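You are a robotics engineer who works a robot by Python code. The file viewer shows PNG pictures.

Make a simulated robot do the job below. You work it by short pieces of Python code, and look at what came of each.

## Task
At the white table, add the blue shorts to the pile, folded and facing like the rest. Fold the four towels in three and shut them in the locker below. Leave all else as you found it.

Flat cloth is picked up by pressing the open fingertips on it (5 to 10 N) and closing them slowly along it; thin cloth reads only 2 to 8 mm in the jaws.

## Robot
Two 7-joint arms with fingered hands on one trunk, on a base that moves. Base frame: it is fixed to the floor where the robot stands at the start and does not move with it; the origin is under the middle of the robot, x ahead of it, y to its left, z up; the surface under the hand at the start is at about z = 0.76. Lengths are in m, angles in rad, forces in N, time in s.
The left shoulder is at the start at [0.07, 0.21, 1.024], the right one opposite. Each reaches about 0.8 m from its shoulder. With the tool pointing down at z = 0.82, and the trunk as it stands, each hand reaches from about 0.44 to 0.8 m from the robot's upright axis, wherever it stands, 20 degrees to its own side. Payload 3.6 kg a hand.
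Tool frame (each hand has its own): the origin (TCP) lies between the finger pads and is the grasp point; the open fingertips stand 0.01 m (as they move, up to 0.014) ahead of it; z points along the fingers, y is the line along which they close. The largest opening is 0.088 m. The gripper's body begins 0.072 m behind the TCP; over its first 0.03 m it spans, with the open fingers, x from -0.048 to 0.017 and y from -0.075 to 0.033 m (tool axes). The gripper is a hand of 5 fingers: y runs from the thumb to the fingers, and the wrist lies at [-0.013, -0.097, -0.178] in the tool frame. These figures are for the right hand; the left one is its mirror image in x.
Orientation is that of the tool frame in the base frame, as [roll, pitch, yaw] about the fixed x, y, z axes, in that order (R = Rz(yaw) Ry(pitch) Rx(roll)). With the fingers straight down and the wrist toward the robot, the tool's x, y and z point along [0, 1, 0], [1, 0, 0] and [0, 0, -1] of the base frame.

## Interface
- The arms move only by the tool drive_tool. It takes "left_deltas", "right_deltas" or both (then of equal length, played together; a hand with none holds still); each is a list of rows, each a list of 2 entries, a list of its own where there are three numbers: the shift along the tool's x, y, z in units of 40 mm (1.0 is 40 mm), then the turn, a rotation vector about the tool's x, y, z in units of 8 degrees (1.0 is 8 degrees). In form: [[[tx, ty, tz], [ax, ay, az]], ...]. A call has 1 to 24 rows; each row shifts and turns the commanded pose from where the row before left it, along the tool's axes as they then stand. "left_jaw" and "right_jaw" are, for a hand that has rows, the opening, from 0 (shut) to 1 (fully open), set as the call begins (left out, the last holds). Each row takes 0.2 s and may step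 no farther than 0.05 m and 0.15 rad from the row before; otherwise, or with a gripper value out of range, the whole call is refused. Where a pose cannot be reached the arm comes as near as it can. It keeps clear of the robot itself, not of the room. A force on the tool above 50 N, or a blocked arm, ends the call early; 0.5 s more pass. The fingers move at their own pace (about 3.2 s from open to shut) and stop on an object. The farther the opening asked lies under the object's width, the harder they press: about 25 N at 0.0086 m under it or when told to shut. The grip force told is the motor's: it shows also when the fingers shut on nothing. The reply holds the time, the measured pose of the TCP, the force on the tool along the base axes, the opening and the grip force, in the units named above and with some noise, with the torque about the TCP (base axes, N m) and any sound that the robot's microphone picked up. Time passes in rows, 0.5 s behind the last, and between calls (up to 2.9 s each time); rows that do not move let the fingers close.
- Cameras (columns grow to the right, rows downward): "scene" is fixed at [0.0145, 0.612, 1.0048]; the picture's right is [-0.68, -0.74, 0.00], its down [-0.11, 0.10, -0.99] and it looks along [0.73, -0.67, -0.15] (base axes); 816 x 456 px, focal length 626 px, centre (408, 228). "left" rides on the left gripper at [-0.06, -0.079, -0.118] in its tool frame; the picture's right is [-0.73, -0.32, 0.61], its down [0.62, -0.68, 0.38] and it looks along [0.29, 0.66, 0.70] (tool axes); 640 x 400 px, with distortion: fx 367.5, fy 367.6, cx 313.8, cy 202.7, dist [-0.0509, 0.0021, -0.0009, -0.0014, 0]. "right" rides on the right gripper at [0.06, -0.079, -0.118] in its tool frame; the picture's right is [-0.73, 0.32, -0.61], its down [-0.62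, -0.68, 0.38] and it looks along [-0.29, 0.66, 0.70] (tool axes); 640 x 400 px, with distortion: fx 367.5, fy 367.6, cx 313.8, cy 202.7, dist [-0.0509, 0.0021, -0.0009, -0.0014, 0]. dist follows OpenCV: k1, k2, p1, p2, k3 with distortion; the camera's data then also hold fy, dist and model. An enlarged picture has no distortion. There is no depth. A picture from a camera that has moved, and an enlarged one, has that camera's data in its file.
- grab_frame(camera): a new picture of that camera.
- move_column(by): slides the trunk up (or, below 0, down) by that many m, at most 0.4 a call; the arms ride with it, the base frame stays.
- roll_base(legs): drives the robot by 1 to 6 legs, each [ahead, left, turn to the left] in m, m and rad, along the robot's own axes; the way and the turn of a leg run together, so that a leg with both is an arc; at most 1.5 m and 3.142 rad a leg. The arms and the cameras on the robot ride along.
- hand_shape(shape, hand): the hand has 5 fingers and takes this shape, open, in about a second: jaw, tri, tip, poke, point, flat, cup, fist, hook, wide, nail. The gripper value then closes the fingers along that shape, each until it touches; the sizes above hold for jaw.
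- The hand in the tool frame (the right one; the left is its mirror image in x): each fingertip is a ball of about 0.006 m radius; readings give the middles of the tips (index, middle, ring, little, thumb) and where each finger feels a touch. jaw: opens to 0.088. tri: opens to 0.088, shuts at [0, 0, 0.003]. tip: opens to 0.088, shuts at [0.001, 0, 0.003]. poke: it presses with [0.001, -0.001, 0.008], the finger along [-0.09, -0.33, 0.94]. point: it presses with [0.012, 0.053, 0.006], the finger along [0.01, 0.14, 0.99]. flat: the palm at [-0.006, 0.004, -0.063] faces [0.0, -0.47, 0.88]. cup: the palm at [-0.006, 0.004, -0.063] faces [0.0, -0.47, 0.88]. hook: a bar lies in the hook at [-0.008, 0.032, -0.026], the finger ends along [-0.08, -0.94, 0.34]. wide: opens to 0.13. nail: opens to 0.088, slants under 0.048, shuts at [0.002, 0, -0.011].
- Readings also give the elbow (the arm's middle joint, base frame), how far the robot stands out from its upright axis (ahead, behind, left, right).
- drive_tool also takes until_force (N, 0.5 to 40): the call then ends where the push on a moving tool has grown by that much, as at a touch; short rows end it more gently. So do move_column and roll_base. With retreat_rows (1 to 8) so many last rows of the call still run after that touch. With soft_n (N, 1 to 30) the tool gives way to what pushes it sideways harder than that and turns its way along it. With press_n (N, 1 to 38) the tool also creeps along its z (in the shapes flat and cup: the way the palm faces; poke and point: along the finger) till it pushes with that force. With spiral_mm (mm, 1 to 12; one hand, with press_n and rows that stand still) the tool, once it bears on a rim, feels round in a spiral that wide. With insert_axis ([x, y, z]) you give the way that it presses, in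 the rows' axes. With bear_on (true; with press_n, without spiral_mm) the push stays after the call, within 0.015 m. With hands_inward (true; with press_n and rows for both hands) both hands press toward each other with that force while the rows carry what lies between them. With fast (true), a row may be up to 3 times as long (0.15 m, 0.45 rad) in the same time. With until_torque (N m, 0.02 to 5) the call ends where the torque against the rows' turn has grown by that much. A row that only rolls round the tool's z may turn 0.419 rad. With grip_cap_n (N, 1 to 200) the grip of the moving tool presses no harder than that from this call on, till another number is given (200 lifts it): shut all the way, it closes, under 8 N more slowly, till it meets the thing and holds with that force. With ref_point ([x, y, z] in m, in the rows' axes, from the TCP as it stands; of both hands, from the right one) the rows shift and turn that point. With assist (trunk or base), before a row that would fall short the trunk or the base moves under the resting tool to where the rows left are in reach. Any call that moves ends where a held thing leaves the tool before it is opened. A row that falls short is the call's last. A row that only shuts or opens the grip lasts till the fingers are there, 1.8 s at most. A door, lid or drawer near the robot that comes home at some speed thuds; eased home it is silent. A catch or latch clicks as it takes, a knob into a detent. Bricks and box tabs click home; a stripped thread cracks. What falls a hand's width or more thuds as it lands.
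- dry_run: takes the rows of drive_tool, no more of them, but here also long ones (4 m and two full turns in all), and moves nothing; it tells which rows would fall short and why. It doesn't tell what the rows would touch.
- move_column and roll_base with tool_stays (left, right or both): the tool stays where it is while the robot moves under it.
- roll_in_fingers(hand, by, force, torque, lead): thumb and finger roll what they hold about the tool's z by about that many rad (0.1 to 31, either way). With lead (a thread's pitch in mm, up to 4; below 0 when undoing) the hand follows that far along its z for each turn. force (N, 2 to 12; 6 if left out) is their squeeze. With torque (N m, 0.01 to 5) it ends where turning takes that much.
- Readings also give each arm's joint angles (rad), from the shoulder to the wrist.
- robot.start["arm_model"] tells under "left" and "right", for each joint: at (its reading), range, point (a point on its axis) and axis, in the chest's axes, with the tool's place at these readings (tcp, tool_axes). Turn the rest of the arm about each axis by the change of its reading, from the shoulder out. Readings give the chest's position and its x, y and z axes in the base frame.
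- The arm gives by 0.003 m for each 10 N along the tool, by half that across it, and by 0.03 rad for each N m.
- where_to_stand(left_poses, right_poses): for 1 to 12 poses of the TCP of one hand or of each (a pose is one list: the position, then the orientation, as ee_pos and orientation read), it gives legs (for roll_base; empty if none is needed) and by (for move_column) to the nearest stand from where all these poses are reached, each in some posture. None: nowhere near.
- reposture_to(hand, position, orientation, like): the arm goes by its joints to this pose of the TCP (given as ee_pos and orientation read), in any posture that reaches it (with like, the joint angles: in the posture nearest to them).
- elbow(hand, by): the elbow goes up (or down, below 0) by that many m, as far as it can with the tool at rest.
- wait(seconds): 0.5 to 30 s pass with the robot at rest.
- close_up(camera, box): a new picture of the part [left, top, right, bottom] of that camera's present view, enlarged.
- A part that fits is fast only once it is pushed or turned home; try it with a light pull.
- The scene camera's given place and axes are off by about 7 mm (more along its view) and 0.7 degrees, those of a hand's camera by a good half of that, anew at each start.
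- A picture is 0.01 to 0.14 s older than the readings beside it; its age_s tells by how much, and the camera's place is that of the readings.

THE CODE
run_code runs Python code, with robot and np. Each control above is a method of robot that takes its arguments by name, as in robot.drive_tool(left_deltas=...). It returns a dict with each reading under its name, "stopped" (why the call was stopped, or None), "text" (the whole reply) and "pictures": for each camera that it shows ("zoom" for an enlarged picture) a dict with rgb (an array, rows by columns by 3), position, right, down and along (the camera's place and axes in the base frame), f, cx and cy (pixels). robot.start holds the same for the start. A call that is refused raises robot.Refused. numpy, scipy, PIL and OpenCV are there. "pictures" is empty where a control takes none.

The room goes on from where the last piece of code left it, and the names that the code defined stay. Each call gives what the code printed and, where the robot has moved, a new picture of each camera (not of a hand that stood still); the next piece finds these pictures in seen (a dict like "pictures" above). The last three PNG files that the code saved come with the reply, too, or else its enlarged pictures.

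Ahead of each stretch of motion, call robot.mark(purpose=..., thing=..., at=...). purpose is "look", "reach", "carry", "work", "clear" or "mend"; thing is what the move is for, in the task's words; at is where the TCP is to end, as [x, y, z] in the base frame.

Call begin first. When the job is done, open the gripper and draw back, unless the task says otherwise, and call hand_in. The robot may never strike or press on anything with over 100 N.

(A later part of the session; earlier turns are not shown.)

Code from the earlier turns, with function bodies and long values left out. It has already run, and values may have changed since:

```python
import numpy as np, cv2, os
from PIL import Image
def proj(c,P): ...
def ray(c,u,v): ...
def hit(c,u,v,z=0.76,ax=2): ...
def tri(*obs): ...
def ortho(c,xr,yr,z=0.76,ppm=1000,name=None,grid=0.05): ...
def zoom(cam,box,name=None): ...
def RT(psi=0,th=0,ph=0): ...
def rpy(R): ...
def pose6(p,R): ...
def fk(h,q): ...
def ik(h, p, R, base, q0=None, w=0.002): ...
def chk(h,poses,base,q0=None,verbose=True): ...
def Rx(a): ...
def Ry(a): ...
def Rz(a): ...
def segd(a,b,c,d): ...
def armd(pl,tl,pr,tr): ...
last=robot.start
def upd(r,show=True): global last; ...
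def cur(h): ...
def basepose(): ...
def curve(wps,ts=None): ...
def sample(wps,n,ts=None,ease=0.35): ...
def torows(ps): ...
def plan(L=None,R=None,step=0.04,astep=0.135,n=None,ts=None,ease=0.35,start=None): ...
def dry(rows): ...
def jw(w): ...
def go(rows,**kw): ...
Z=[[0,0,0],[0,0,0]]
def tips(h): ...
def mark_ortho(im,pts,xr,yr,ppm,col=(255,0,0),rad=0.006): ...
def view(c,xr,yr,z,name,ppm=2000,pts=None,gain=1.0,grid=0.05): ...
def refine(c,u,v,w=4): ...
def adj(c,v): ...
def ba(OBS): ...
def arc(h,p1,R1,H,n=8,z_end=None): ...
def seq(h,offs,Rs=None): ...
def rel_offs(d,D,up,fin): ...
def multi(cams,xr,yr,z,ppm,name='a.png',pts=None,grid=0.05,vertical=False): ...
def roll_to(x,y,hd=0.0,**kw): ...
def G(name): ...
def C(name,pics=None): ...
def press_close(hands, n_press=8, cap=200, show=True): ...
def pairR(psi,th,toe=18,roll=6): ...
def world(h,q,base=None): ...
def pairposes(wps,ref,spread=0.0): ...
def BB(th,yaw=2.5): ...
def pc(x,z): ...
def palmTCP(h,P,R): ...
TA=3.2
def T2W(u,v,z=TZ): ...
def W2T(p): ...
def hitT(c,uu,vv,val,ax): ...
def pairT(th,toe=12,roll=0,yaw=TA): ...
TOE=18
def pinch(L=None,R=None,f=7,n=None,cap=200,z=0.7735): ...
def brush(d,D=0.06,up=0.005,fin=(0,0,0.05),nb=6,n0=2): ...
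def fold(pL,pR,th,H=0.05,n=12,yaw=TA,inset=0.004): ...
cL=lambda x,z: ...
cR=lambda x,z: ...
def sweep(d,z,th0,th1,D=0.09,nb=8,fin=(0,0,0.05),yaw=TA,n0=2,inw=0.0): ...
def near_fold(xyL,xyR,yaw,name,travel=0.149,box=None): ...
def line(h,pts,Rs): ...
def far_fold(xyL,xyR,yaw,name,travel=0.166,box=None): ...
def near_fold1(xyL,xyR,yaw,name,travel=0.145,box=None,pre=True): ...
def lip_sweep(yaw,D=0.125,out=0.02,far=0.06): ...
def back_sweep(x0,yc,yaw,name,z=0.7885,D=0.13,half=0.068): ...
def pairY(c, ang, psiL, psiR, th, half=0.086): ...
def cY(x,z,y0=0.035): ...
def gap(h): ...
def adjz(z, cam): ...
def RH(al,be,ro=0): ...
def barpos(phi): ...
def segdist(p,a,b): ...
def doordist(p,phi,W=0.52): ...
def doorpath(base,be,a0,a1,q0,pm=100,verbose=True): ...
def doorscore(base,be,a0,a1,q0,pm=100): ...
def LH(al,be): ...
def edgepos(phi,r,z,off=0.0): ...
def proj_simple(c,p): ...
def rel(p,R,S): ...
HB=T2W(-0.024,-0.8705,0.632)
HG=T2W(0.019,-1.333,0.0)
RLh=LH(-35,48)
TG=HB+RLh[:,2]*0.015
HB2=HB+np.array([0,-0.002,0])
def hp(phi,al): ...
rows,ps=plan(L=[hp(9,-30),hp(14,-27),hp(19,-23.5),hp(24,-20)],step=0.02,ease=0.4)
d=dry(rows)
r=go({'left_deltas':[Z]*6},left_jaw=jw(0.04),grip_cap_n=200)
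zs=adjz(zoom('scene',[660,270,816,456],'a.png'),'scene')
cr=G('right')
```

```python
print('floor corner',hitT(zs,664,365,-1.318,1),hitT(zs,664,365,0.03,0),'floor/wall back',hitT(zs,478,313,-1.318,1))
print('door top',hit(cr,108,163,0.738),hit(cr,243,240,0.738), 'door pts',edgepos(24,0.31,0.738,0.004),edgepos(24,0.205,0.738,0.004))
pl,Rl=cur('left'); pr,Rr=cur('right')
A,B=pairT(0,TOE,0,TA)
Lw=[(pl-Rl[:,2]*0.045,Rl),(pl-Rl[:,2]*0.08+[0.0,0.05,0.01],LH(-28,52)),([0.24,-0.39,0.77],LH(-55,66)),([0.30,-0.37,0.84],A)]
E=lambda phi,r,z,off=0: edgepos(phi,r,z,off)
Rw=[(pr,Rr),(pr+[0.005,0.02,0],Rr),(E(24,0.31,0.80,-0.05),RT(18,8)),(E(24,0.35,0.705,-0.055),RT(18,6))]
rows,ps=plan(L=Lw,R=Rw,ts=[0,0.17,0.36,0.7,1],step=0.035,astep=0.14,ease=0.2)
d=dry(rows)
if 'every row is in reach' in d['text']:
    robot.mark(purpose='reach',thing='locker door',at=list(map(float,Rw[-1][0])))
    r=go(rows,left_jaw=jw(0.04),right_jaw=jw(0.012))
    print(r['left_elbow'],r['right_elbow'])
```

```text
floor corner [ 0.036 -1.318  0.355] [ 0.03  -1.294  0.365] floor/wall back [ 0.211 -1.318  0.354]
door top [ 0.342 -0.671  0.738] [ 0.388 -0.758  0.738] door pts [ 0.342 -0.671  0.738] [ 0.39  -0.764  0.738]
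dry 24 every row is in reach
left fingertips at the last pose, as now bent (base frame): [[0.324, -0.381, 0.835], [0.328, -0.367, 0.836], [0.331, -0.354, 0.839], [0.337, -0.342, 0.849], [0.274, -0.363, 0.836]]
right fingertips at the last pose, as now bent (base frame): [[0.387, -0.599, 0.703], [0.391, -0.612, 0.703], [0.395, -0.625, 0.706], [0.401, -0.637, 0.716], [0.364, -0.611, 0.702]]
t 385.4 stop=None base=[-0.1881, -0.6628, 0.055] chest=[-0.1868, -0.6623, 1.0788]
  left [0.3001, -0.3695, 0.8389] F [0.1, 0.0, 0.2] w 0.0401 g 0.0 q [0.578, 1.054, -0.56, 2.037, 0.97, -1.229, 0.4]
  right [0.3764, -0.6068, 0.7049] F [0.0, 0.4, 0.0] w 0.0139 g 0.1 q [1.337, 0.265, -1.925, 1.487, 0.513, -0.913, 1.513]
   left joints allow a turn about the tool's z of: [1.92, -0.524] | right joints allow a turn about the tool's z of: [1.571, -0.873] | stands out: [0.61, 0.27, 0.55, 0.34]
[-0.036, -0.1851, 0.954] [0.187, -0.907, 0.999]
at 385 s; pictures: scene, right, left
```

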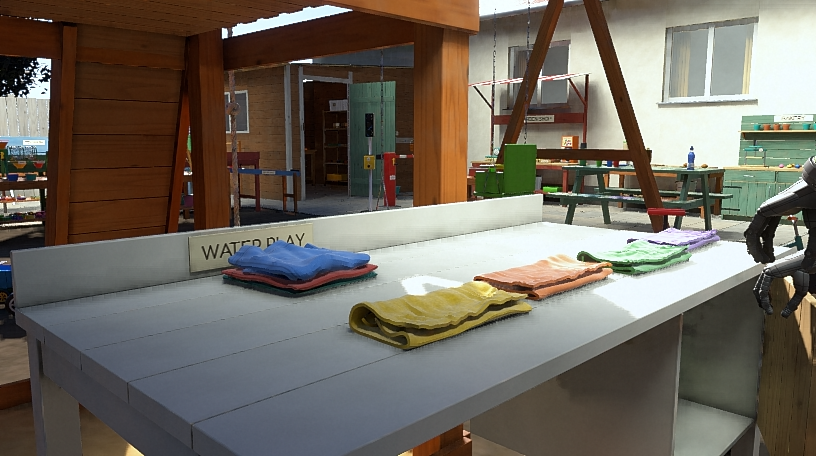

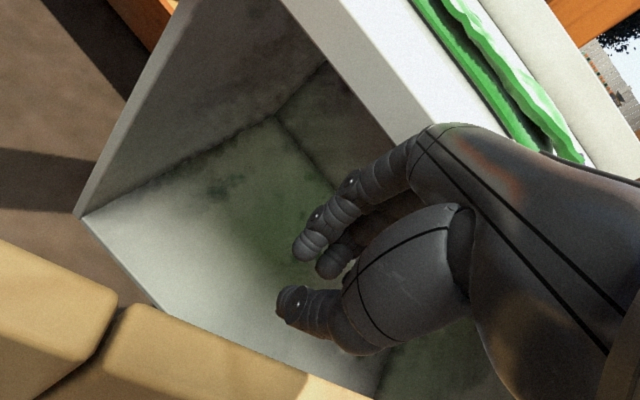

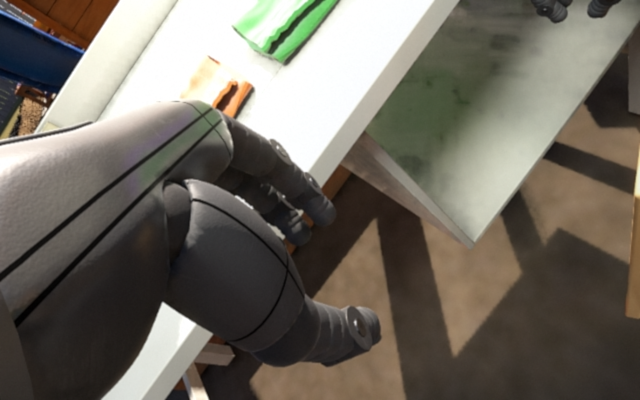

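```python
cl=G('left'); cr=G('right')
p,e=tri((cl,469,243),(cr,83,218)); print('floor front-left',p,W2T(p),np.round(e,4))
for nm,u,v in (('fl',83,218),('back-left',274,116),('right wall foot',385,375)): print(nm,hitT(cr,u,v,0.355,2))
Rw=[(edgepos(phi,0.35,0.705,-0.055+min(1,(phi-24)/15)*0.0),RT(ps_,th)) for phi,ps_,th in ((35,15,6),(47,10,7),(59,4,8),(71,-2,9),(83,-8,10))]
rows,ps=plan(R=Rw,step=0.024,ease=0.35)
d=dry(rows)
if 'every row is in reach' in d['text']:
    robot.mark(purpose='work',thing='locker door',at=list(map(float,edgepos(104,0.35,0.705,-0.055))))
    r=go(rows); print(r['right_elbow'])
    cr=G('right')
```

```text
floor front-left [ 0.483 -0.441  0.337] [ 0.043 -0.829  0.337] [0.002 0.002]
fl [ 0.033 -0.834  0.355]
back-left [ 0.477 -0.835  0.355]
right wall foot [ 0.237 -1.331  0.355]
dry 18 every row is in reach
right fingertips at the last pose, as now bent (base frame): [[0.155, -0.864, 0.704], [0.153, -0.878, 0.704], [0.151, -0.892, 0.707], [0.15, -0.905, 0.717], [0.13, -0.866, 0.701]]
t 390.5 stop=None base=[-0.1882, -0.6628, 0.055] chest=[-0.1885, -0.6629, 1.0795]
  left [0.3, -0.3699, 0.8389] F [0.1, 0.3, 0.2] w 0.0401 g 0.1 q [0.579, 1.049, -0.562, 2.03, 0.97, -1.227, 0.398]
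  right [0.1426, -0.8679, 0.7055] F [0.1, 0.9, 0.5] w 0.0128 g 0.1 q [-0.586, 0.585, -0.269, 2.485, -0.312, -1.166, 0.894]
   right_touch: [-, -, -, [-0.0466, 0.0203, -0.0218], -] | right joints allow a turn about the tool's z of: [0.698, -4.712] | stands out: [0.56, 0.27, 0.55, 0.44]
[-0.219, -1.039, 0.847]
at 391 s; pictures: scene, right
```

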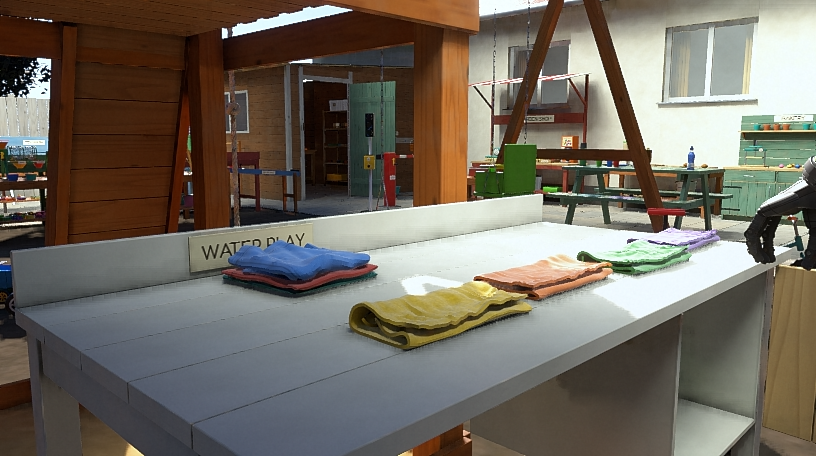

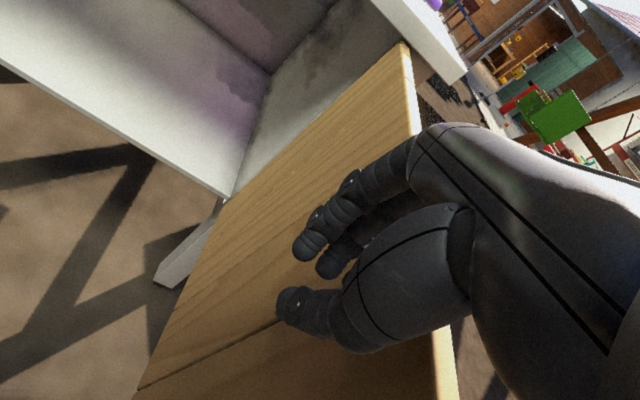

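```python
Rw=[(edgepos(phi,r_,0.705,-0.055),RT(ps_,th)) for phi,r_,ps_,th in ((94,0.345,-13,10),(106,0.34,-18,10))]
rows,ps=plan(R=Rw,n=10,ease=0.1)
d=dry(rows)
if 'every row is in reach' in d['text']:
    r=go(rows,until_force=5); print(r['right_elbow'])
    cr=G('right')
```

```text
dry 10 every row is in reach
right fingertips at the last pose, as now bent (base frame): [[0.161, -1.003, 0.703], [0.156, -1.017, 0.703], [0.152, -1.03, 0.706], [0.146, -1.043, 0.717], [0.136, -1.0, 0.699]]
t 396.6 stop=None base=[-0.1882, -0.6628, 0.055] chest=[-0.1886, -0.6633, 1.0803]
  left [0.3001, -0.3702, 0.8389] F [0.1, 0.3, 0.0] w 0.0401 g 0.0 q [0.578, 1.049, -0.564, 2.028, 0.969, -1.225, 0.396]
  right [0.1476, -1.0048, 0.7045] F [0.0, 1.7, 0.0] w 0.0126 g 0.0 q [-0.855, 0.761, 0.201, 2.384, -0.052, -0.946, 1.051]
   right_touch: [-, -, -, [-0.0509, 0.0198, -0.0214], -] | right joints allow a turn about the tool's z of: [0.873, -0.524] | stands out: [0.56, 0.27, 0.55, 0.5]
[-0.241, -1.093, 0.916]
at 397 s; pictures: scene, right
```

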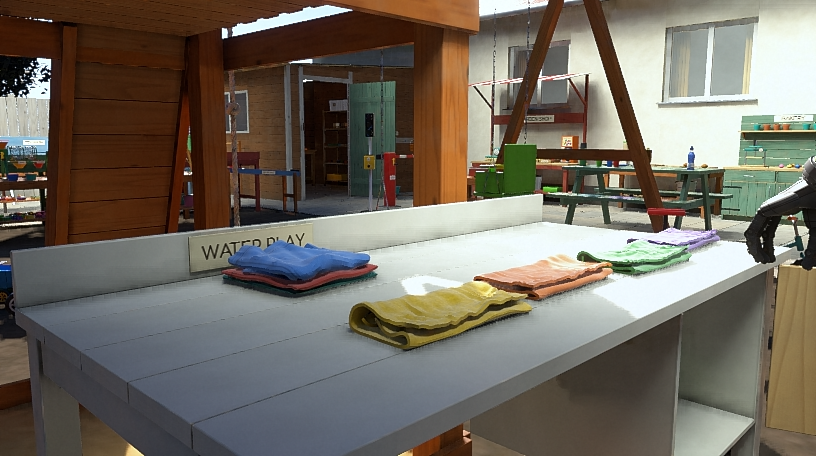

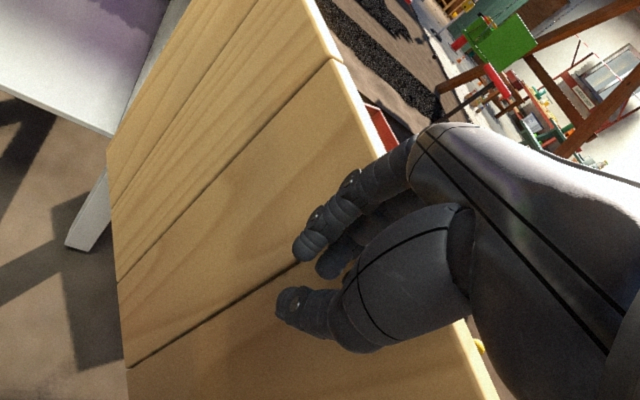

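```python
Rw=[(edgepos(phi,r_,0.705,-0.055),RT(ps_,th)) for phi,r_,ps_,th in ((112.5,0.337,-19,10),(119,0.335,-19,10))]
rows,ps=plan(R=Rw,n=7,ease=0.1)
d=dry(rows)
if 'every row is in reach' in d['text']:
    r=go(rows,until_force=4); print(r['right_elbow'])
    cr=G('right')
```

```text
dry 7 every row is in reach
right fingertips at the last pose, as now bent (base frame): [[0.188, -1.076, 0.704], [0.183, -1.089, 0.704], [0.178, -1.102, 0.707], [0.168, -1.119, 0.716], [0.163, -1.072, 0.7]]
t 398.1 stop=stopped in row 3 (right hand): the force on the tool changed by as much as was asked; the commanded pose now lies on the row's line, as far along as the tool got base=[-0.1882, -0.6628, 0.055] chest=[-0.1888, -0.6632, 1.0803]
  left [0.3, -0.3702, 0.839] F [-0.2, 0.3, 0.4] w 0.0401 g 0.0 q [0.578, 1.049, -0.564, 2.03, 0.969, -1.225, 0.396]
  right [0.1513, -1.0172, 0.7057] F [-2.1, 3.0, 0.1] w 0.0126 g 0.1 q [-0.86, 0.77, 0.237, 2.363, -0.021, -0.932, 1.047]
   right_touch: [-, -, -, [-0.0489, 0.0186, -0.0216], -] | right joints allow a turn about the tool's z of: [0.873, -0.524] | stands out: [0.56, 0.27, 0.55, 0.5] | stopped in row 3 (right hand): the force on the tool changed by as much as was asked; the commanded pose now lies on the row's line, as far along as the tool got
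[-0.24, -1.096, 0.919]
at 398 s; pictures: scene, right
```

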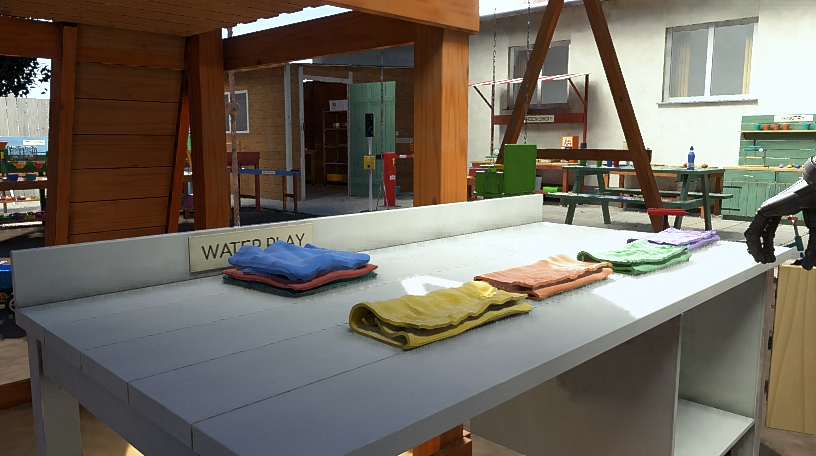

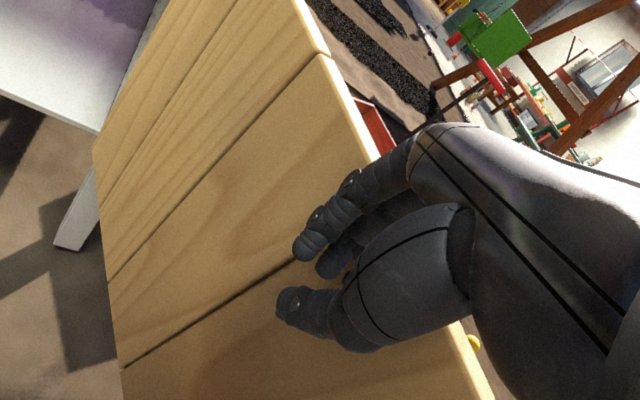

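```python
for u,v in ((320,55),(468,398),(296,2)): p=hit(cr,u,v,0.736); print(p,W2T(p))
ql=np.array(last['left_joint angles']); qr=np.array(last['right_joint angles'])
q0r=np.array([1.3,0.4,-2.0,1.3,0.8,-0.7,1.1])
def carry(ahead,below,off,th=0,half=0.072):
    A,B=pairT(th,TOE,0,0); base=(0,0,0,1.0)
    return chk('left',[([ahead,off+half,1.0-below],A)],base,q0r),chk('right',[([ahead,off-half,1.0-below],B)],base,q0r)
for a in [(0.57,0.53,-0.05),(0.60,0.50,-0.05),(0.55,0.56,-0.07),(0.62,0.46,-0.05)]:
    print(a); o=carry(*a)
    for h,oo in zip(('l','r'),o):
        pts=oo[0][3]; print('   d',np.linalg.norm(pts[5]-pts[1]).round(3),pts[1].round(3))
```

```text
[ 0.264 -1.003  0.736] [-0.208 -1.379  0.736]
[ 0.102 -1.064  0.736] [-0.372 -1.43   0.736]
[ 0.306 -0.987  0.736] [-0.164 -1.365  0.736]
(0.57, 0.53, -0.05)
left [0.57  0.022 0.47 ] err 0.000 0.0 q [ 1.02  0.15 -1.94  0.91  0.54 -0.5   1.27] elb [0.32 0.23 0.83] wr [0.48 0.06 0.65]
right [ 0.57  -0.122  0.47 ] err 0.000 0.0 q [ 1.03  0.4  -1.91  1.06  0.51 -0.42  1.21] elb [ 0.31 -0.31  0.84] wr [ 0.48 -0.16  0.65]
   d 0.563 [0.068 0.21  1.   ]
   d 0.546 [ 0.067 -0.211  1.   ]
(0.6, 0.5, -0.05)
left [0.6   0.022 0.5  ] err 0.000 0.0 q [ 1.1   0.13 -1.96  0.86  0.73 -0.48  1.13] elb [0.34 0.22 0.85] wr [0.51 0.06 0.68]
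right [ 0.6   -0.122  0.5  ] err 0.000 0.0 q [ 1.13  0.37 -1.98  1.02  0.72 -0.39  1.09] elb [ 0.33 -0.3   0.86] wr [ 0.51 -0.16  0.68]
   d 0.568 [0.068 0.21  1.   ]
   d 0.551 [ 0.067 -0.211  1.   ]
(0.55, 0.56, -0.07)
left [0.55  0.002 0.44 ] err 0.000 0.0 q [ 0.94  0.07 -1.94  0.8   0.45 -0.48  1.34] elb [0.31 0.2  0.81] wr [0.46 0.04 0.62]
right [ 0.55  -0.142  0.44 ] err 0.000 0.0 q [ 0.93  0.43 -1.84  1.02  0.38 -0.37  1.23] elb [ 0.3  -0.31  0.82] wr [ 0.46 -0.18  0.62]
   d 0.574 [0.068 0.21  1.   ]
   d 0.55 [ 0.067 -0.211  1.   ]
(0.62, 0.46, -0.05)
left [0.62  0.022 0.54 ] err 0.000 0.0 q [ 1.19  0.15 -1.96  0.91  0.85 -0.52  1.04] elb [0.35 0.23 0.88] wr [0.53 0.06 0.72]
right [ 0.62  -0.122  0.54 ] err 0.000 0.0 q [ 1.23  0.39 -2.    1.06  0.87 -0.42  0.99] elb [ 0.34 -0.3   0.89] wr [ 0.53 -0.16  0.72]
   d 0.563 [0.068 0.21  1.   ]
   d 0.545 [ 0.067 -0.211  1.   ]
at 398 s; pictures: none, as the robot has not moved
```

```python
robot.mark(purpose='reach',thing='green towel',at=[0.625,-0.64,0.835])
r=upd(robot.move_column(by=0.22))
AH,OFF,HALF,BEL=0.56,-0.08,0.072,0.465
def P0(below=BEL,ahead=AH,off=OFF,dyaw=0.0,th=0,half=HALF):
    b=last['robot x, y, heading']; hd=np.degrees(b[2]); cz=last['chest position'][2]
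    c=np.array([b[0],b[1],cz-below])+Rz(hd)@np.array([ahead,off,0]); lat=Rz(hd+dyaw)@np.array([0,1.,0]); A,B=pairT(th,TOE,0,hd+dyaw)
    return (c+lat*half,A),(c-lat*half,B)
L0,R0_=P0(); pl,Rl=cur('left'); pr,Rr=cur('right')
rows,ps=plan(L=[((pl+L0[0])/2+[0.01,0,0],L0[1]),L0],R=[([0.29,-0.90,0.90],RT(2,5)),R0_],step=0.035,ease=0.35)
d=dry(rows)
if not r['stopped'] and 'every row is in reach' in d['text']:
    r=go(rows,left_jaw=jw(0.058),right_jaw=jw(0.058)); print(r['left_elbow'],r['right_elbow'])
    def relb(p):
        b=last['robot x, y, heading']; return Rz(-np.degrees(b[2]))@(np.array(p)-[b[0],b[1],last['chest position'][2]])
    print(relb(r['left_elbow']),relb(r['right_elbow']))
```

```text
t 401.4 stop=None base=[-0.1881, -0.6629, 0.055] chest=[-0.1886, -0.6636, 1.3006]
  left [0.2997, -0.3703, 1.0586] F [0.2, -0.5, 0.2] w 0.0401 g 0.0 q [0.574, 1.049, -0.562, 2.03, 0.967, -1.223, 0.396]
  right [0.1511, -1.0174, 0.9239] F [0.3, -0.4, 0.3] w 0.0128 g 0.1 q [-0.862, 0.77, 0.236, 2.356, -0.019, -0.923, 1.047]
   stands out: [0.56, 0.27, 0.55, 0.5]
dry 12 every row is in reach
left fingertips at the last pose, as now bent (base frame): [[0.396, -0.651, 0.832], [0.399, -0.636, 0.833], [0.403, -0.624, 0.836], [0.408, -0.612, 0.846], [0.346, -0.632, 0.833]]
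right fingertips at the last pose, as now bent (base frame): [[0.39, -0.775, 0.833], [0.395, -0.788, 0.833], [0.4, -0.801, 0.836], [0.406, -0.812, 0.846], [0.368, -0.789, 0.833]]
t 405.0 stop=None base=[-0.1881, -0.6629, 0.055] chest=[-0.1862, -0.6642, 1.3002]
  left [0.3722, -0.6392, 0.8359] F [0.1, 0.0, 0.4] w 0.0586 g 0.0 q [0.606, 0.143, -0.96, 1.223, 0.213, -0.951, 0.606]
  right [0.3805, -0.7841, 0.8355] F [0.7, 0.2, -0.1] w 0.059 g 0.0 q [0.44, 0.44, -0.688, 1.414, 0.438, -0.895, 0.276]
   left joints allow a turn about the tool's z of: [1.222, -0.873] | right joints allow a turn about the tool's z of: [1.222, -1.396] | stands out: [0.62, 0.27, 0.31, 0.4]
[0.0551, -0.419, 1.057] [0.04, -0.975, 1.052]
[ 0.256  0.23  -0.243] [ 0.211 -0.324 -0.248]
at 405 s; pictures: scene, right, left
```

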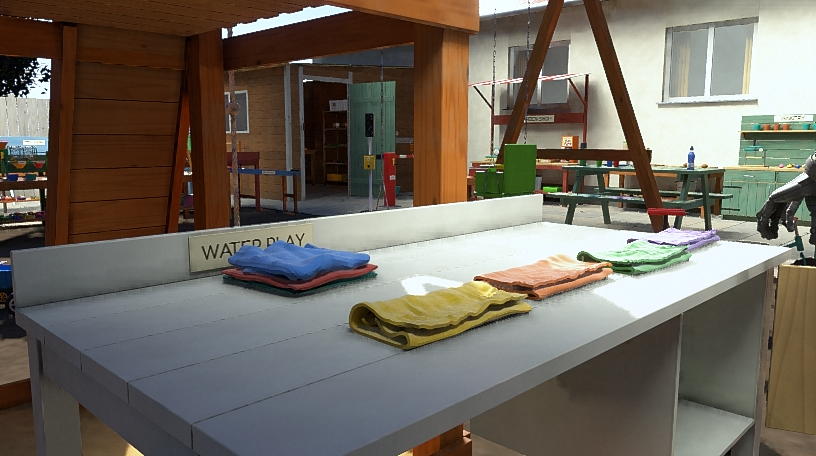

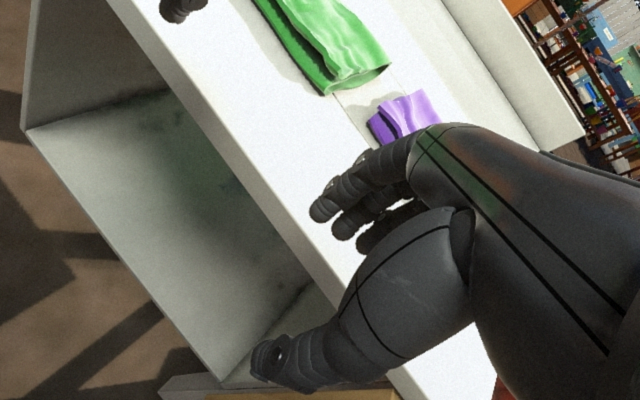

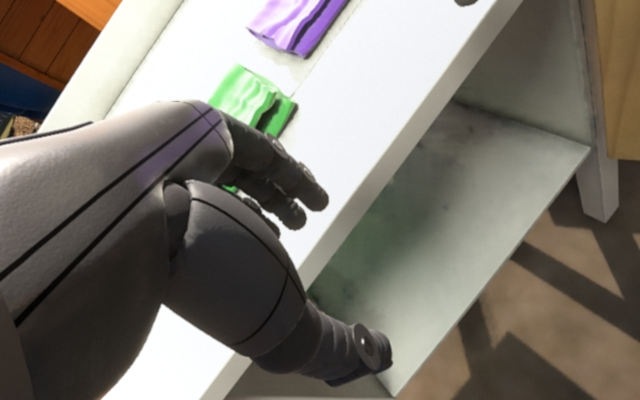

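```python
def stand_for(c,hd=TA):
    p=np.array([c[0],c[1],0])-Rz(hd)@np.array([AH,OFF,0]); return p[0],p[1],np.radians(hd)
def lookT(c,name='a.png',z=0.783):
    cl=G('left'); cr=G('right')
    multi([cl,cr],(c[0]-0.12,c[0]+0.12),(c[1]-0.17,c[1]+0.17),z,2200,name,pts=np.vstack([tips('left'),tips('right')]))
    return cl,cr
r=roll_to(*stand_for((0.621,-0.568)))
cl,cr=lookT((0.621,-0.568))
zoom('scene',[560,215,720,305],'b.png')
```

```text
t 407.2 stop=None base=[0.0547, -0.5188, 0.062] chest=[0.0559, -0.5217, 1.3003]
  left [0.6146, -0.4945, 0.8372] F [0.4, 0.1, -0.1] w 0.0586 g 0.0 q [0.604, 0.145, -0.96, 1.229, 0.211, -0.953, 0.607]
  right [0.6233, -0.6397, 0.8366] F [0.9, 0.0, -0.3] w 0.059 g 0.1 q [0.438, 0.442, -0.686, 1.417, 0.436, -0.897, 0.278]
   stands out: [0.62, 0.27, 0.31, 0.4]
at 407 s; pictures: scene, right, left, a.png, b.png
```

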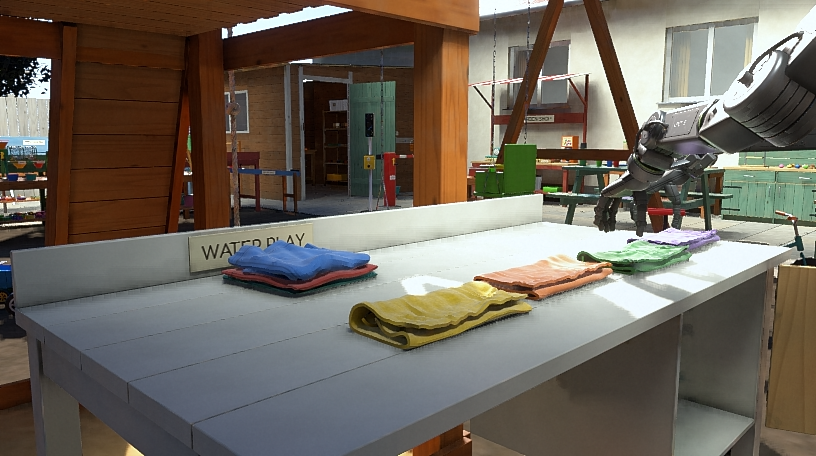

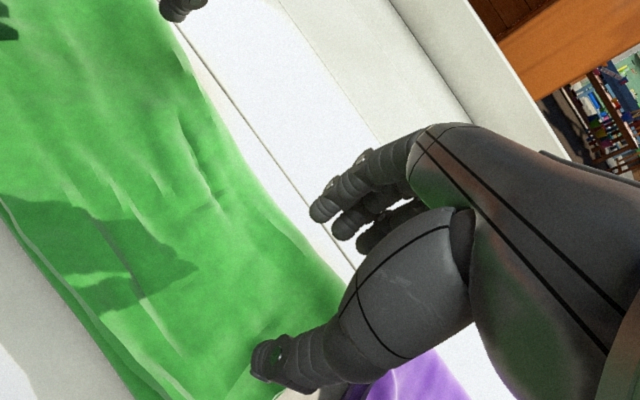

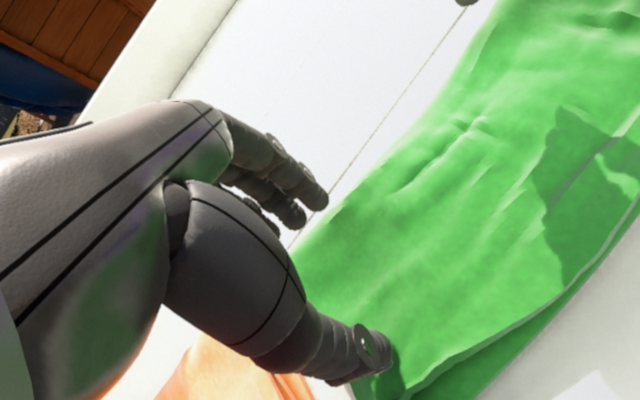

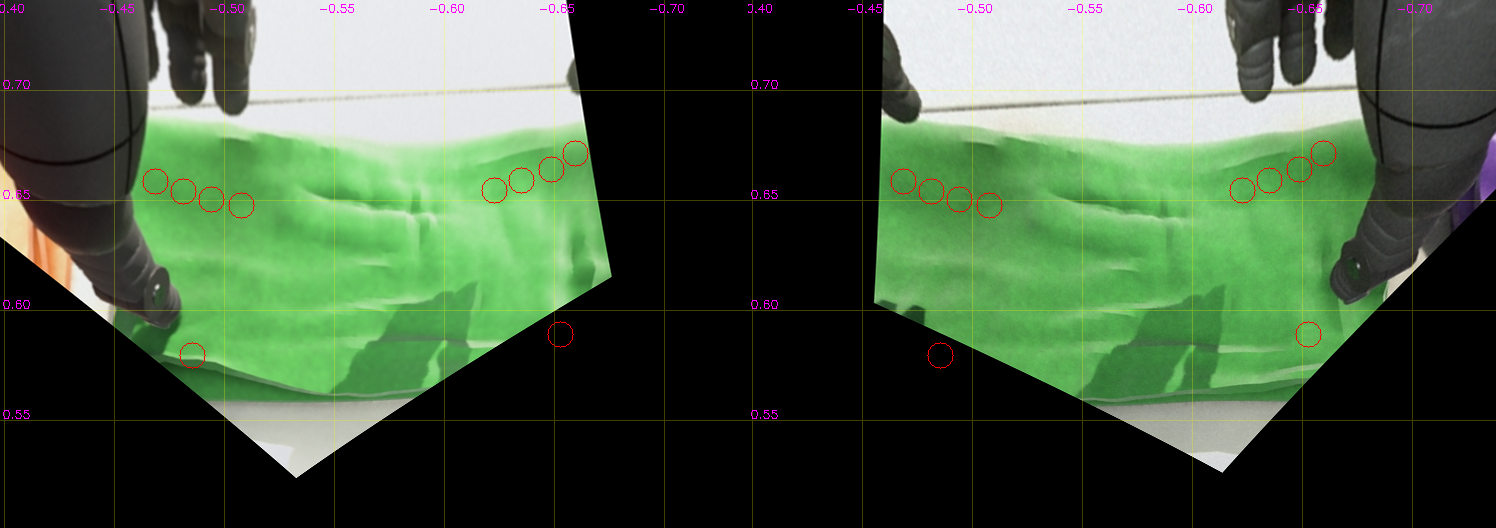

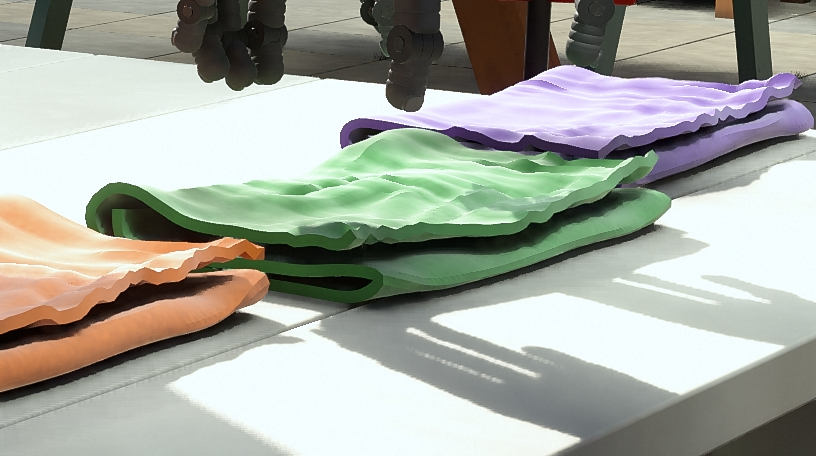

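```python
def take(xyL,xyR,yaw,name,box=None,w=0.055,z=0.781):
    A,B=pairT(0,TOE,0,yaw)
    rows,ps=plan(L=[([xyL[0],xyL[1],0.808],A),([xyL[0],xyL[1],z+0.007],A),([xyL[0],xyL[1],z],A)],R=[([xyR[0],xyR[1],0.808],B),([xyR[0],xyR[1],z+0.007],B),([xyR[0],xyR[1],z],B)],n=6,ts=[0,0.4,0.78,1],ease=0)
    d=robot.dry_run(**rows)
    if 'every row is in reach' not in d['text']: print(d['text']); return None
    robot.mark(purpose='reach',thing=name,at=[float(xyR[0]),float(xyR[1]),0.778])
    r=go(rows,left_jaw=jw(w),right_jaw=jw(w))
    if r['stopped']: return None
    go({'left_deltas':[Z]*3,'right_deltas':[Z]*3},press_n=8)
    r=press_close(['left','right'],8,200)
    print('gaps',gap('left'),gap('right'))
    if box: zoom('scene',box,'a.png')
    return r
r=take((0.624,-0.497),(0.626,-0.641),1.0,'green towel',[560,205,720,295])
if r and not r['stopped'] and min(gap('left'),gap('right'))>0.001:
    pl,Rl=cur('left'); pr,Rr=cur('right')
    robot.mark(purpose='carry',thing='green towel',at=[0.59,-0.72,0.375])
    rows,ps=plan(L=[(pl+[0,0,0.035],Rl)],R=[(pr+[0,0,0.035],Rr)],n=4,ease=0.3)
    r=go(rows); zoom('scene',[560,205,720,295],'b.png')
```

```text
t 409.0 stop=None base=[0.0549, -0.5187, 0.062] chest=[0.058, -0.5205, 1.3003]
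  left [0.6258, -0.4964, 0.7805] F [0.4, -0.3, 2.9] w 0.055 g 0.2 q [0.627, 0.049, -0.977, 0.906, 0.241, -0.707, 0.52]
  right [0.6279, -0.6402, 0.781] F [1.0, 0.1, 1.8] w 0.0567 g 0.1 q [0.436, 0.361, -0.696, 1.192, 0.396, -0.733, 0.264]
   left joints allow a turn about the tool's z of: [0.524, -0.698] | right joints allow a turn about the tool's z of: [1.571, -1.047] | stands out: [0.63, 0.27, 0.28, 0.38]
t 410.3 stop=None base=[0.0549, -0.5187, 0.062] chest=[0.057, -0.5207, 1.3003]
  left [0.6264, -0.4965, 0.7785] F [-0.1, -1.3, 5.9] w 0.0546 g 0.1 q [0.632, 0.04, -0.977, 0.881, 0.243, -0.693, 0.517]
  right [0.628, -0.6405, 0.7789] F [1.0, -0.4, 4.9] w 0.0546 g 0.0 q [0.436, 0.356, -0.698, 1.178, 0.394, -0.723, 0.26]
   left_mean force: [-0.23, -0.68, 4.62] | right_mean force: [0.77, -0.58, 3.7] | left joints allow a turn about the tool's z of: [0.349, -0.698] | right joints allow a turn about the tool's z of: [1.571, -1.047] | stands out: [0.63, 0.27, 0.28, 0.38]
t 411.5 stop=None base=[0.0549, -0.5187, 0.062] chest=[0.0558, -0.5205, 1.3003]
  left [0.6262, -0.4965, 0.7781] F [-1.0, -1.1, 8.0] w 0.0552 g 0.1 q [0.632, 0.037, -0.977, 0.874, 0.243, -0.686, 0.517]
  right [0.628, -0.6403, 0.7778] F [0.8, -0.1, 7.8] w 0.0531 g 5.1 q [0.44, 0.354, -0.698, 1.168, 0.398, -0.714, 0.257]
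   left_mean force: [-0.34, -1.11, 6.93] | right_mean force: [0.12, -0.18, 6.67] | left joints allow a turn about the tool's z of: [0.349, -0.698] | right joints allow a turn about the tool's z of: [1.571, -1.047] | stands out: [0.63, 0.27, 0.28, 0.38]
t 416.2 stop=None base=[0.0549, -0.5187, 0.062] chest=[0.0561, -0.5205, 1.3003]
  left [0.626, -0.4973, 0.7791] F [-0.2, -2.8, 8.7] w 0.0008 g 25.5 q [0.632, 0.038, -0.976, 0.881, 0.243, -0.691, 0.515]
  right [0.6291, -0.6393, 0.7782] F [1.8, 1.1, 7.8] w 0.012 g 24.6 q [0.443, 0.351, -0.698, 1.164, 0.398, -0.714, 0.255]
   left_mean force: [-0.12, -2.78, 8.53] | right_mean force: [2.39, 1.73, 8.27] | left joints allow a turn about the tool's z of: [0.349, -0.698] | right joints allow a turn about the tool's z of: [1.571, -1.047] | stands out: [0.62, 0.27, 0.28, 0.38]
gaps 0.0076481551296807525 0.010819728306883939
t 417.7 stop=None base=[0.0549, -0.5187, 0.062] chest=[0.0586, -0.5205, 1.3002]
  left [0.6257, -0.4962, 0.8104] F [0.1, -0.4, 0.2] w 0.0002 g 25.1 q [0.621, 0.096, -0.96, 1.063, 0.248, -0.826, 0.524]
  right [0.6279, -0.6398, 0.8089] F [-0.2, 0.8, -0.6] w 0.0111 g 24.2 q [0.431, 0.396, -0.679, 1.311, 0.4, -0.829, 0.284]
   left joints allow a turn about the tool's z of: [1.047, -0.873] | right joints allow a turn about the tool's z of: [1.396, -1.222] | stands out: [0.62, 0.27, 0.29, 0.39]
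at 418 s; pictures: scene, right, left, a.png, b.png
```

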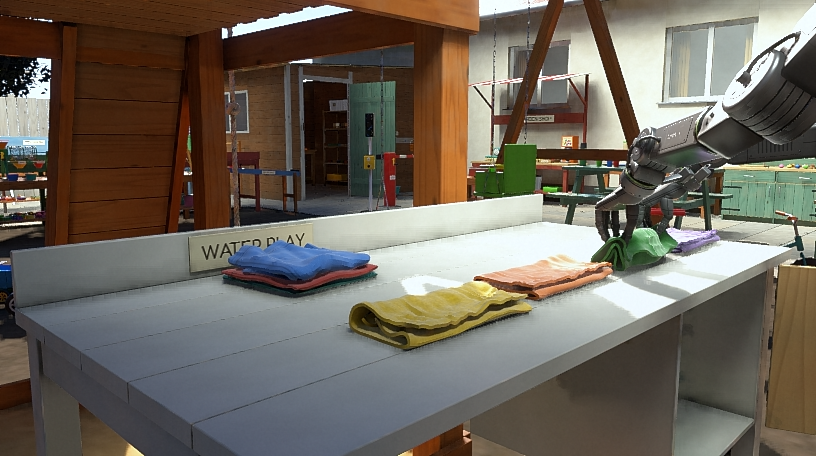

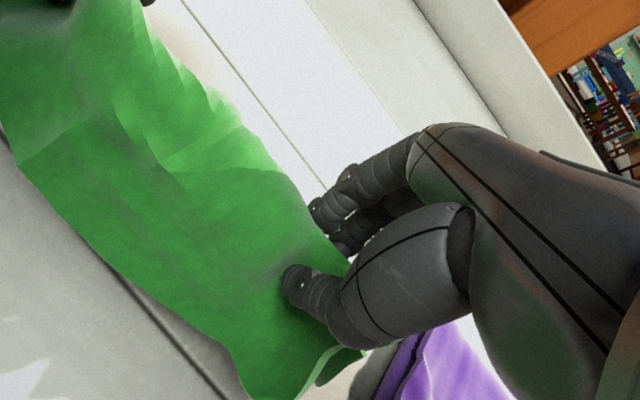

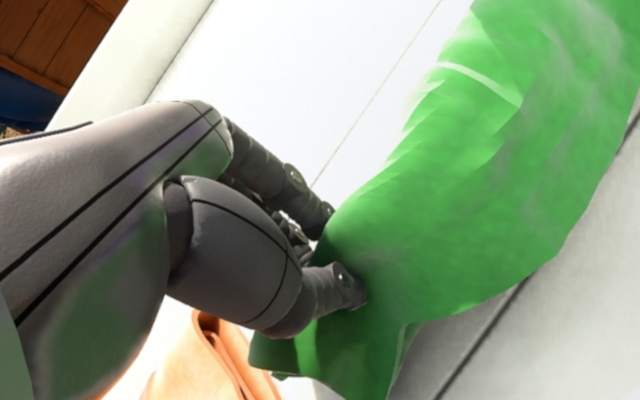

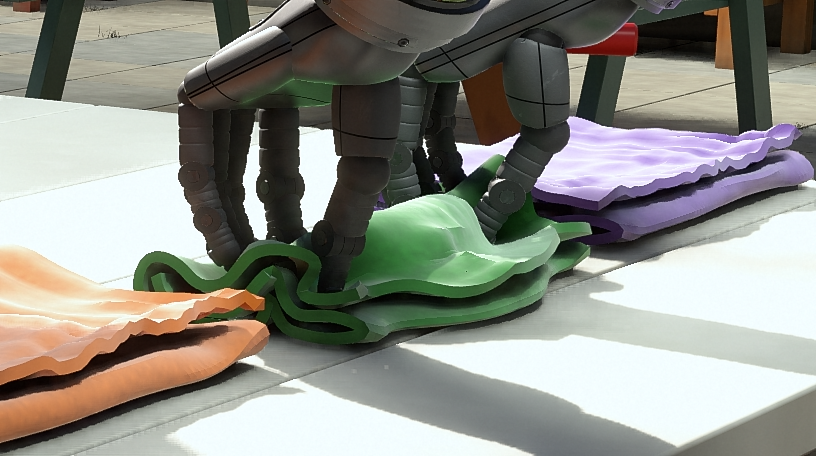

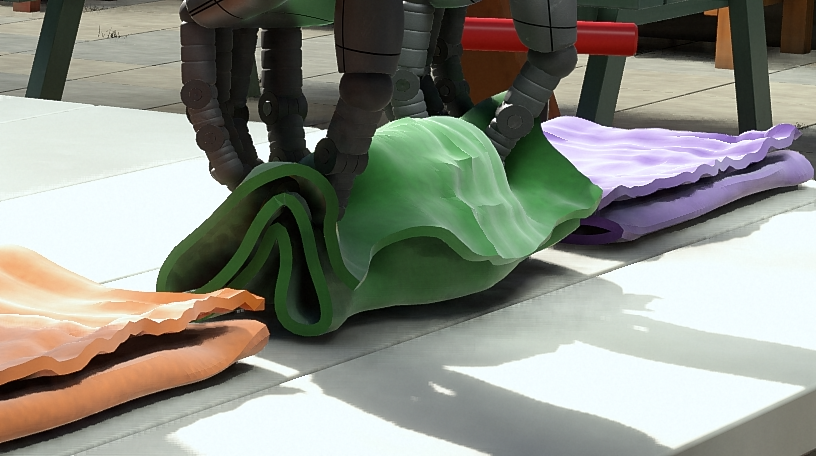

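```python
L0,R0_=P0(ahead=0.565)
rows,ps=plan(L=[L0],R=[R0_],n=3,ease=0.3); r=go(rows)
VB=-0.995
if not r['stopped']:
    p=T2W(-0.665,VB); r=roll_to(p[0],p[1],np.radians(TA))
    if not r['stopped']:
        r=upd(robot.elbow(hand='right',by=-0.04))
        print(relb(r['left_elbow']),relb(r['right_elbow']),W2T(np.array(r['left_ee_pos'])),W2T(np.array(r['right_ee_pos'])),gap('left'),gap('right'))
        zoom('scene',[696,190,816,300],'a.png')
```

```text
t 418.9 stop=None base=[0.0549, -0.5187, 0.062] chest=[0.0586, -0.5205, 1.3002]
  left [0.6194, -0.492, 0.8359] F [-0.1, -1.0, -0.1] w 0.0002 g 25.1 q [0.6, 0.134, -0.935, 1.213, 0.211, -0.948, 0.585]
  right [0.6282, -0.6355, 0.8358] F [0.2, 1.0, -1.0] w 0.0105 g 24.7 q [0.445, 0.424, -0.681, 1.401, 0.429, -0.902, 0.265]
   left joints allow a turn about the tool's z of: [1.222, -1.047] | right joints allow a turn about the tool's z of: [1.222, -1.396] | stands out: [0.61, 0.27, 0.3, 0.4]
t 421.7 stop=None base=[-0.2193, -0.6432, 0.056] chest=[-0.215, -0.6472, 1.3002]
  left [0.346, -0.6222, 0.8355] F [-0.1, -0.6, 0.4] w 0.0002 g 24.7 q [0.6, 0.134, -0.935, 1.211, 0.213, -0.948, 0.583]
  right [0.3537, -0.7656, 0.8352] F [0.5, 0.4, -0.1] w 0.0101 g 24.8 q [0.443, 0.426, -0.679, 1.4, 0.435, -0.897, 0.265]
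   stands out: [0.61, 0.27, 0.3, 0.4]
t 422.9 stop=None base=[-0.2193, -0.6431, 0.056] chest=[-0.2157, -0.6465, 1.3004]
  left [0.3455, -0.6216, 0.8357] F [-0.1, 0.0, 0.1] w 0.0002 g 24.8 q [0.6, 0.134, -0.935, 1.211, 0.213, -0.946, 0.583]
  right [0.3534, -0.765, 0.8355] F [0.5, 0.5, -0.1] w 0.0101 g 25.1 q [0.29, 0.099, -0.185, 1.398, 0.251, -1.025, -0.171]
   stands out: [0.61, 0.27, 0.31, 0.29]
[ 0.258  0.224 -0.243] [ 0.184 -0.24  -0.284] [-0.105 -1.002  0.836] [-0.105 -1.146  0.836] 0.0076481551296807525 0.00969170348312921
at 423 s; pictures: scene, right, left, a.png
```

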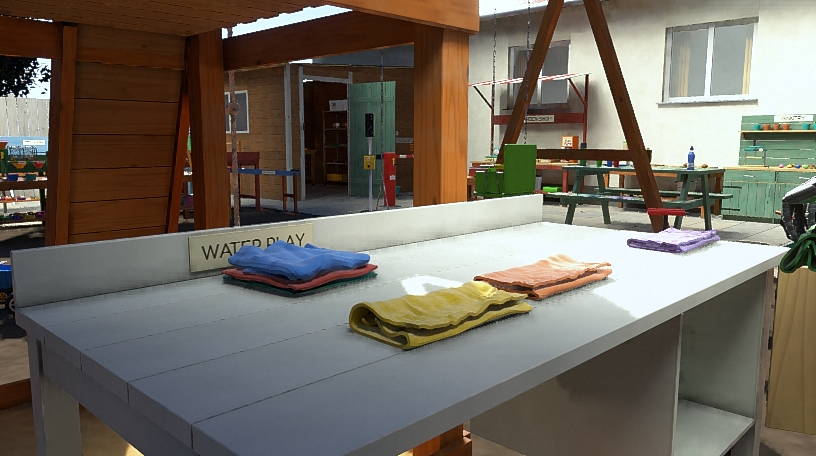

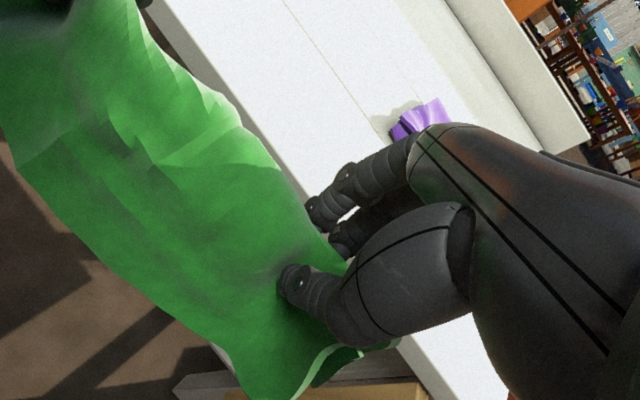

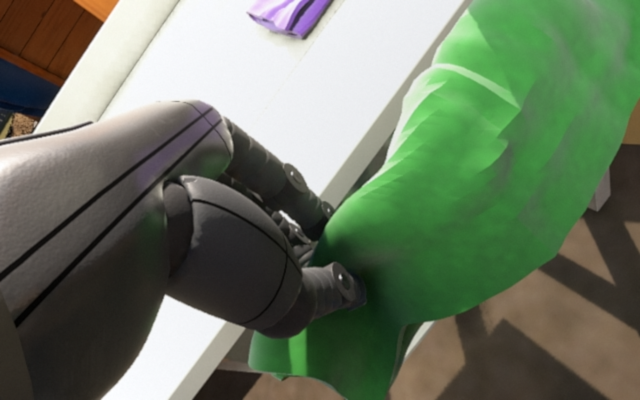

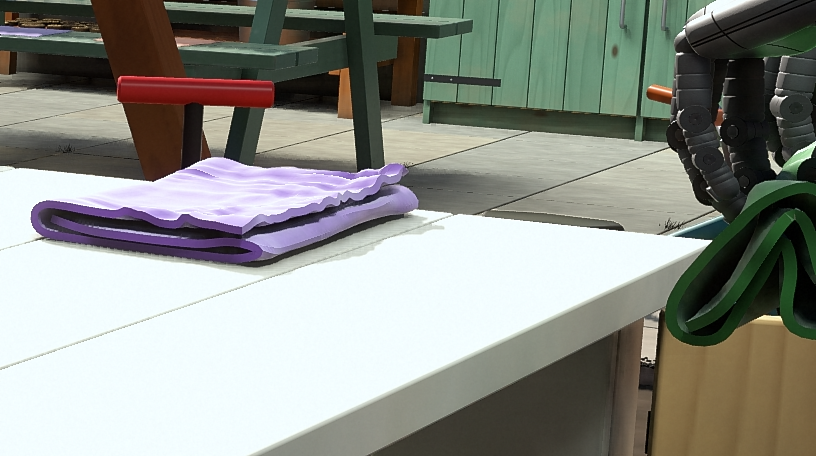

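```python
r=upd(robot.move_column(by=-0.395))
zoom('scene',[670,330,816,456],'a.png')
if not r['stopped']:
    p=T2W(-0.448,VB); r=roll_to(p[0],p[1],np.radians(TA))
    print(relb(r['left_elbow']),relb(r['right_elbow']),W2T(np.array(r['left_ee_pos'])),W2T(np.array(r['right_ee_pos'])),gap('left'),gap('right'))
    zoom('scene',[650,300,816,456],'b.png')
```

```text
t 428.2 stop=None base=[-0.2193, -0.6431, 0.056] chest=[-0.2167, -0.6469, 0.9054]
  left [0.3454, -0.6218, 0.4423] F [0.0, -0.3, 0.4] w 0.0002 g 24.6 q [0.604, 0.134, -0.935, 1.213, 0.215, -0.949, 0.583]
  right [0.3533, -0.7654, 0.4416] F [0.6, 0.2, -0.5] w 0.0101 g 25.0 q [0.29, 0.086, -0.169, 1.398, 0.241, -1.03, -0.185]
   stands out: [0.61, 0.27, 0.31, 0.29]
t 430.3 stop=None base=[0.0026, -0.6361, 0.056] chest=[0.0056, -0.6374, 0.9056]
  left [0.5675, -0.6123, 0.4406] F [-0.2, -0.2, 0.1] w 0.0 g 25.4 q [0.602, 0.133, -0.935, 1.206, 0.215, -0.944, 0.583]
  right [0.5753, -0.7559, 0.4403] F [0.9, 0.0, -0.2] w 0.0101 g 24.8 q [0.29, 0.086, -0.169, 1.395, 0.241, -1.026, -0.185]
   stands out: [0.61, 0.27, 0.3, 0.29]
[ 0.258  0.226 -0.243] [ 0.185 -0.233 -0.285] [ 0.118 -1.005  0.441] [ 0.117 -1.149  0.44 ] 0.0076481551296807525 0.00969170348312921
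at 430 s; pictures: scene, right, left, a.png, b.png
```

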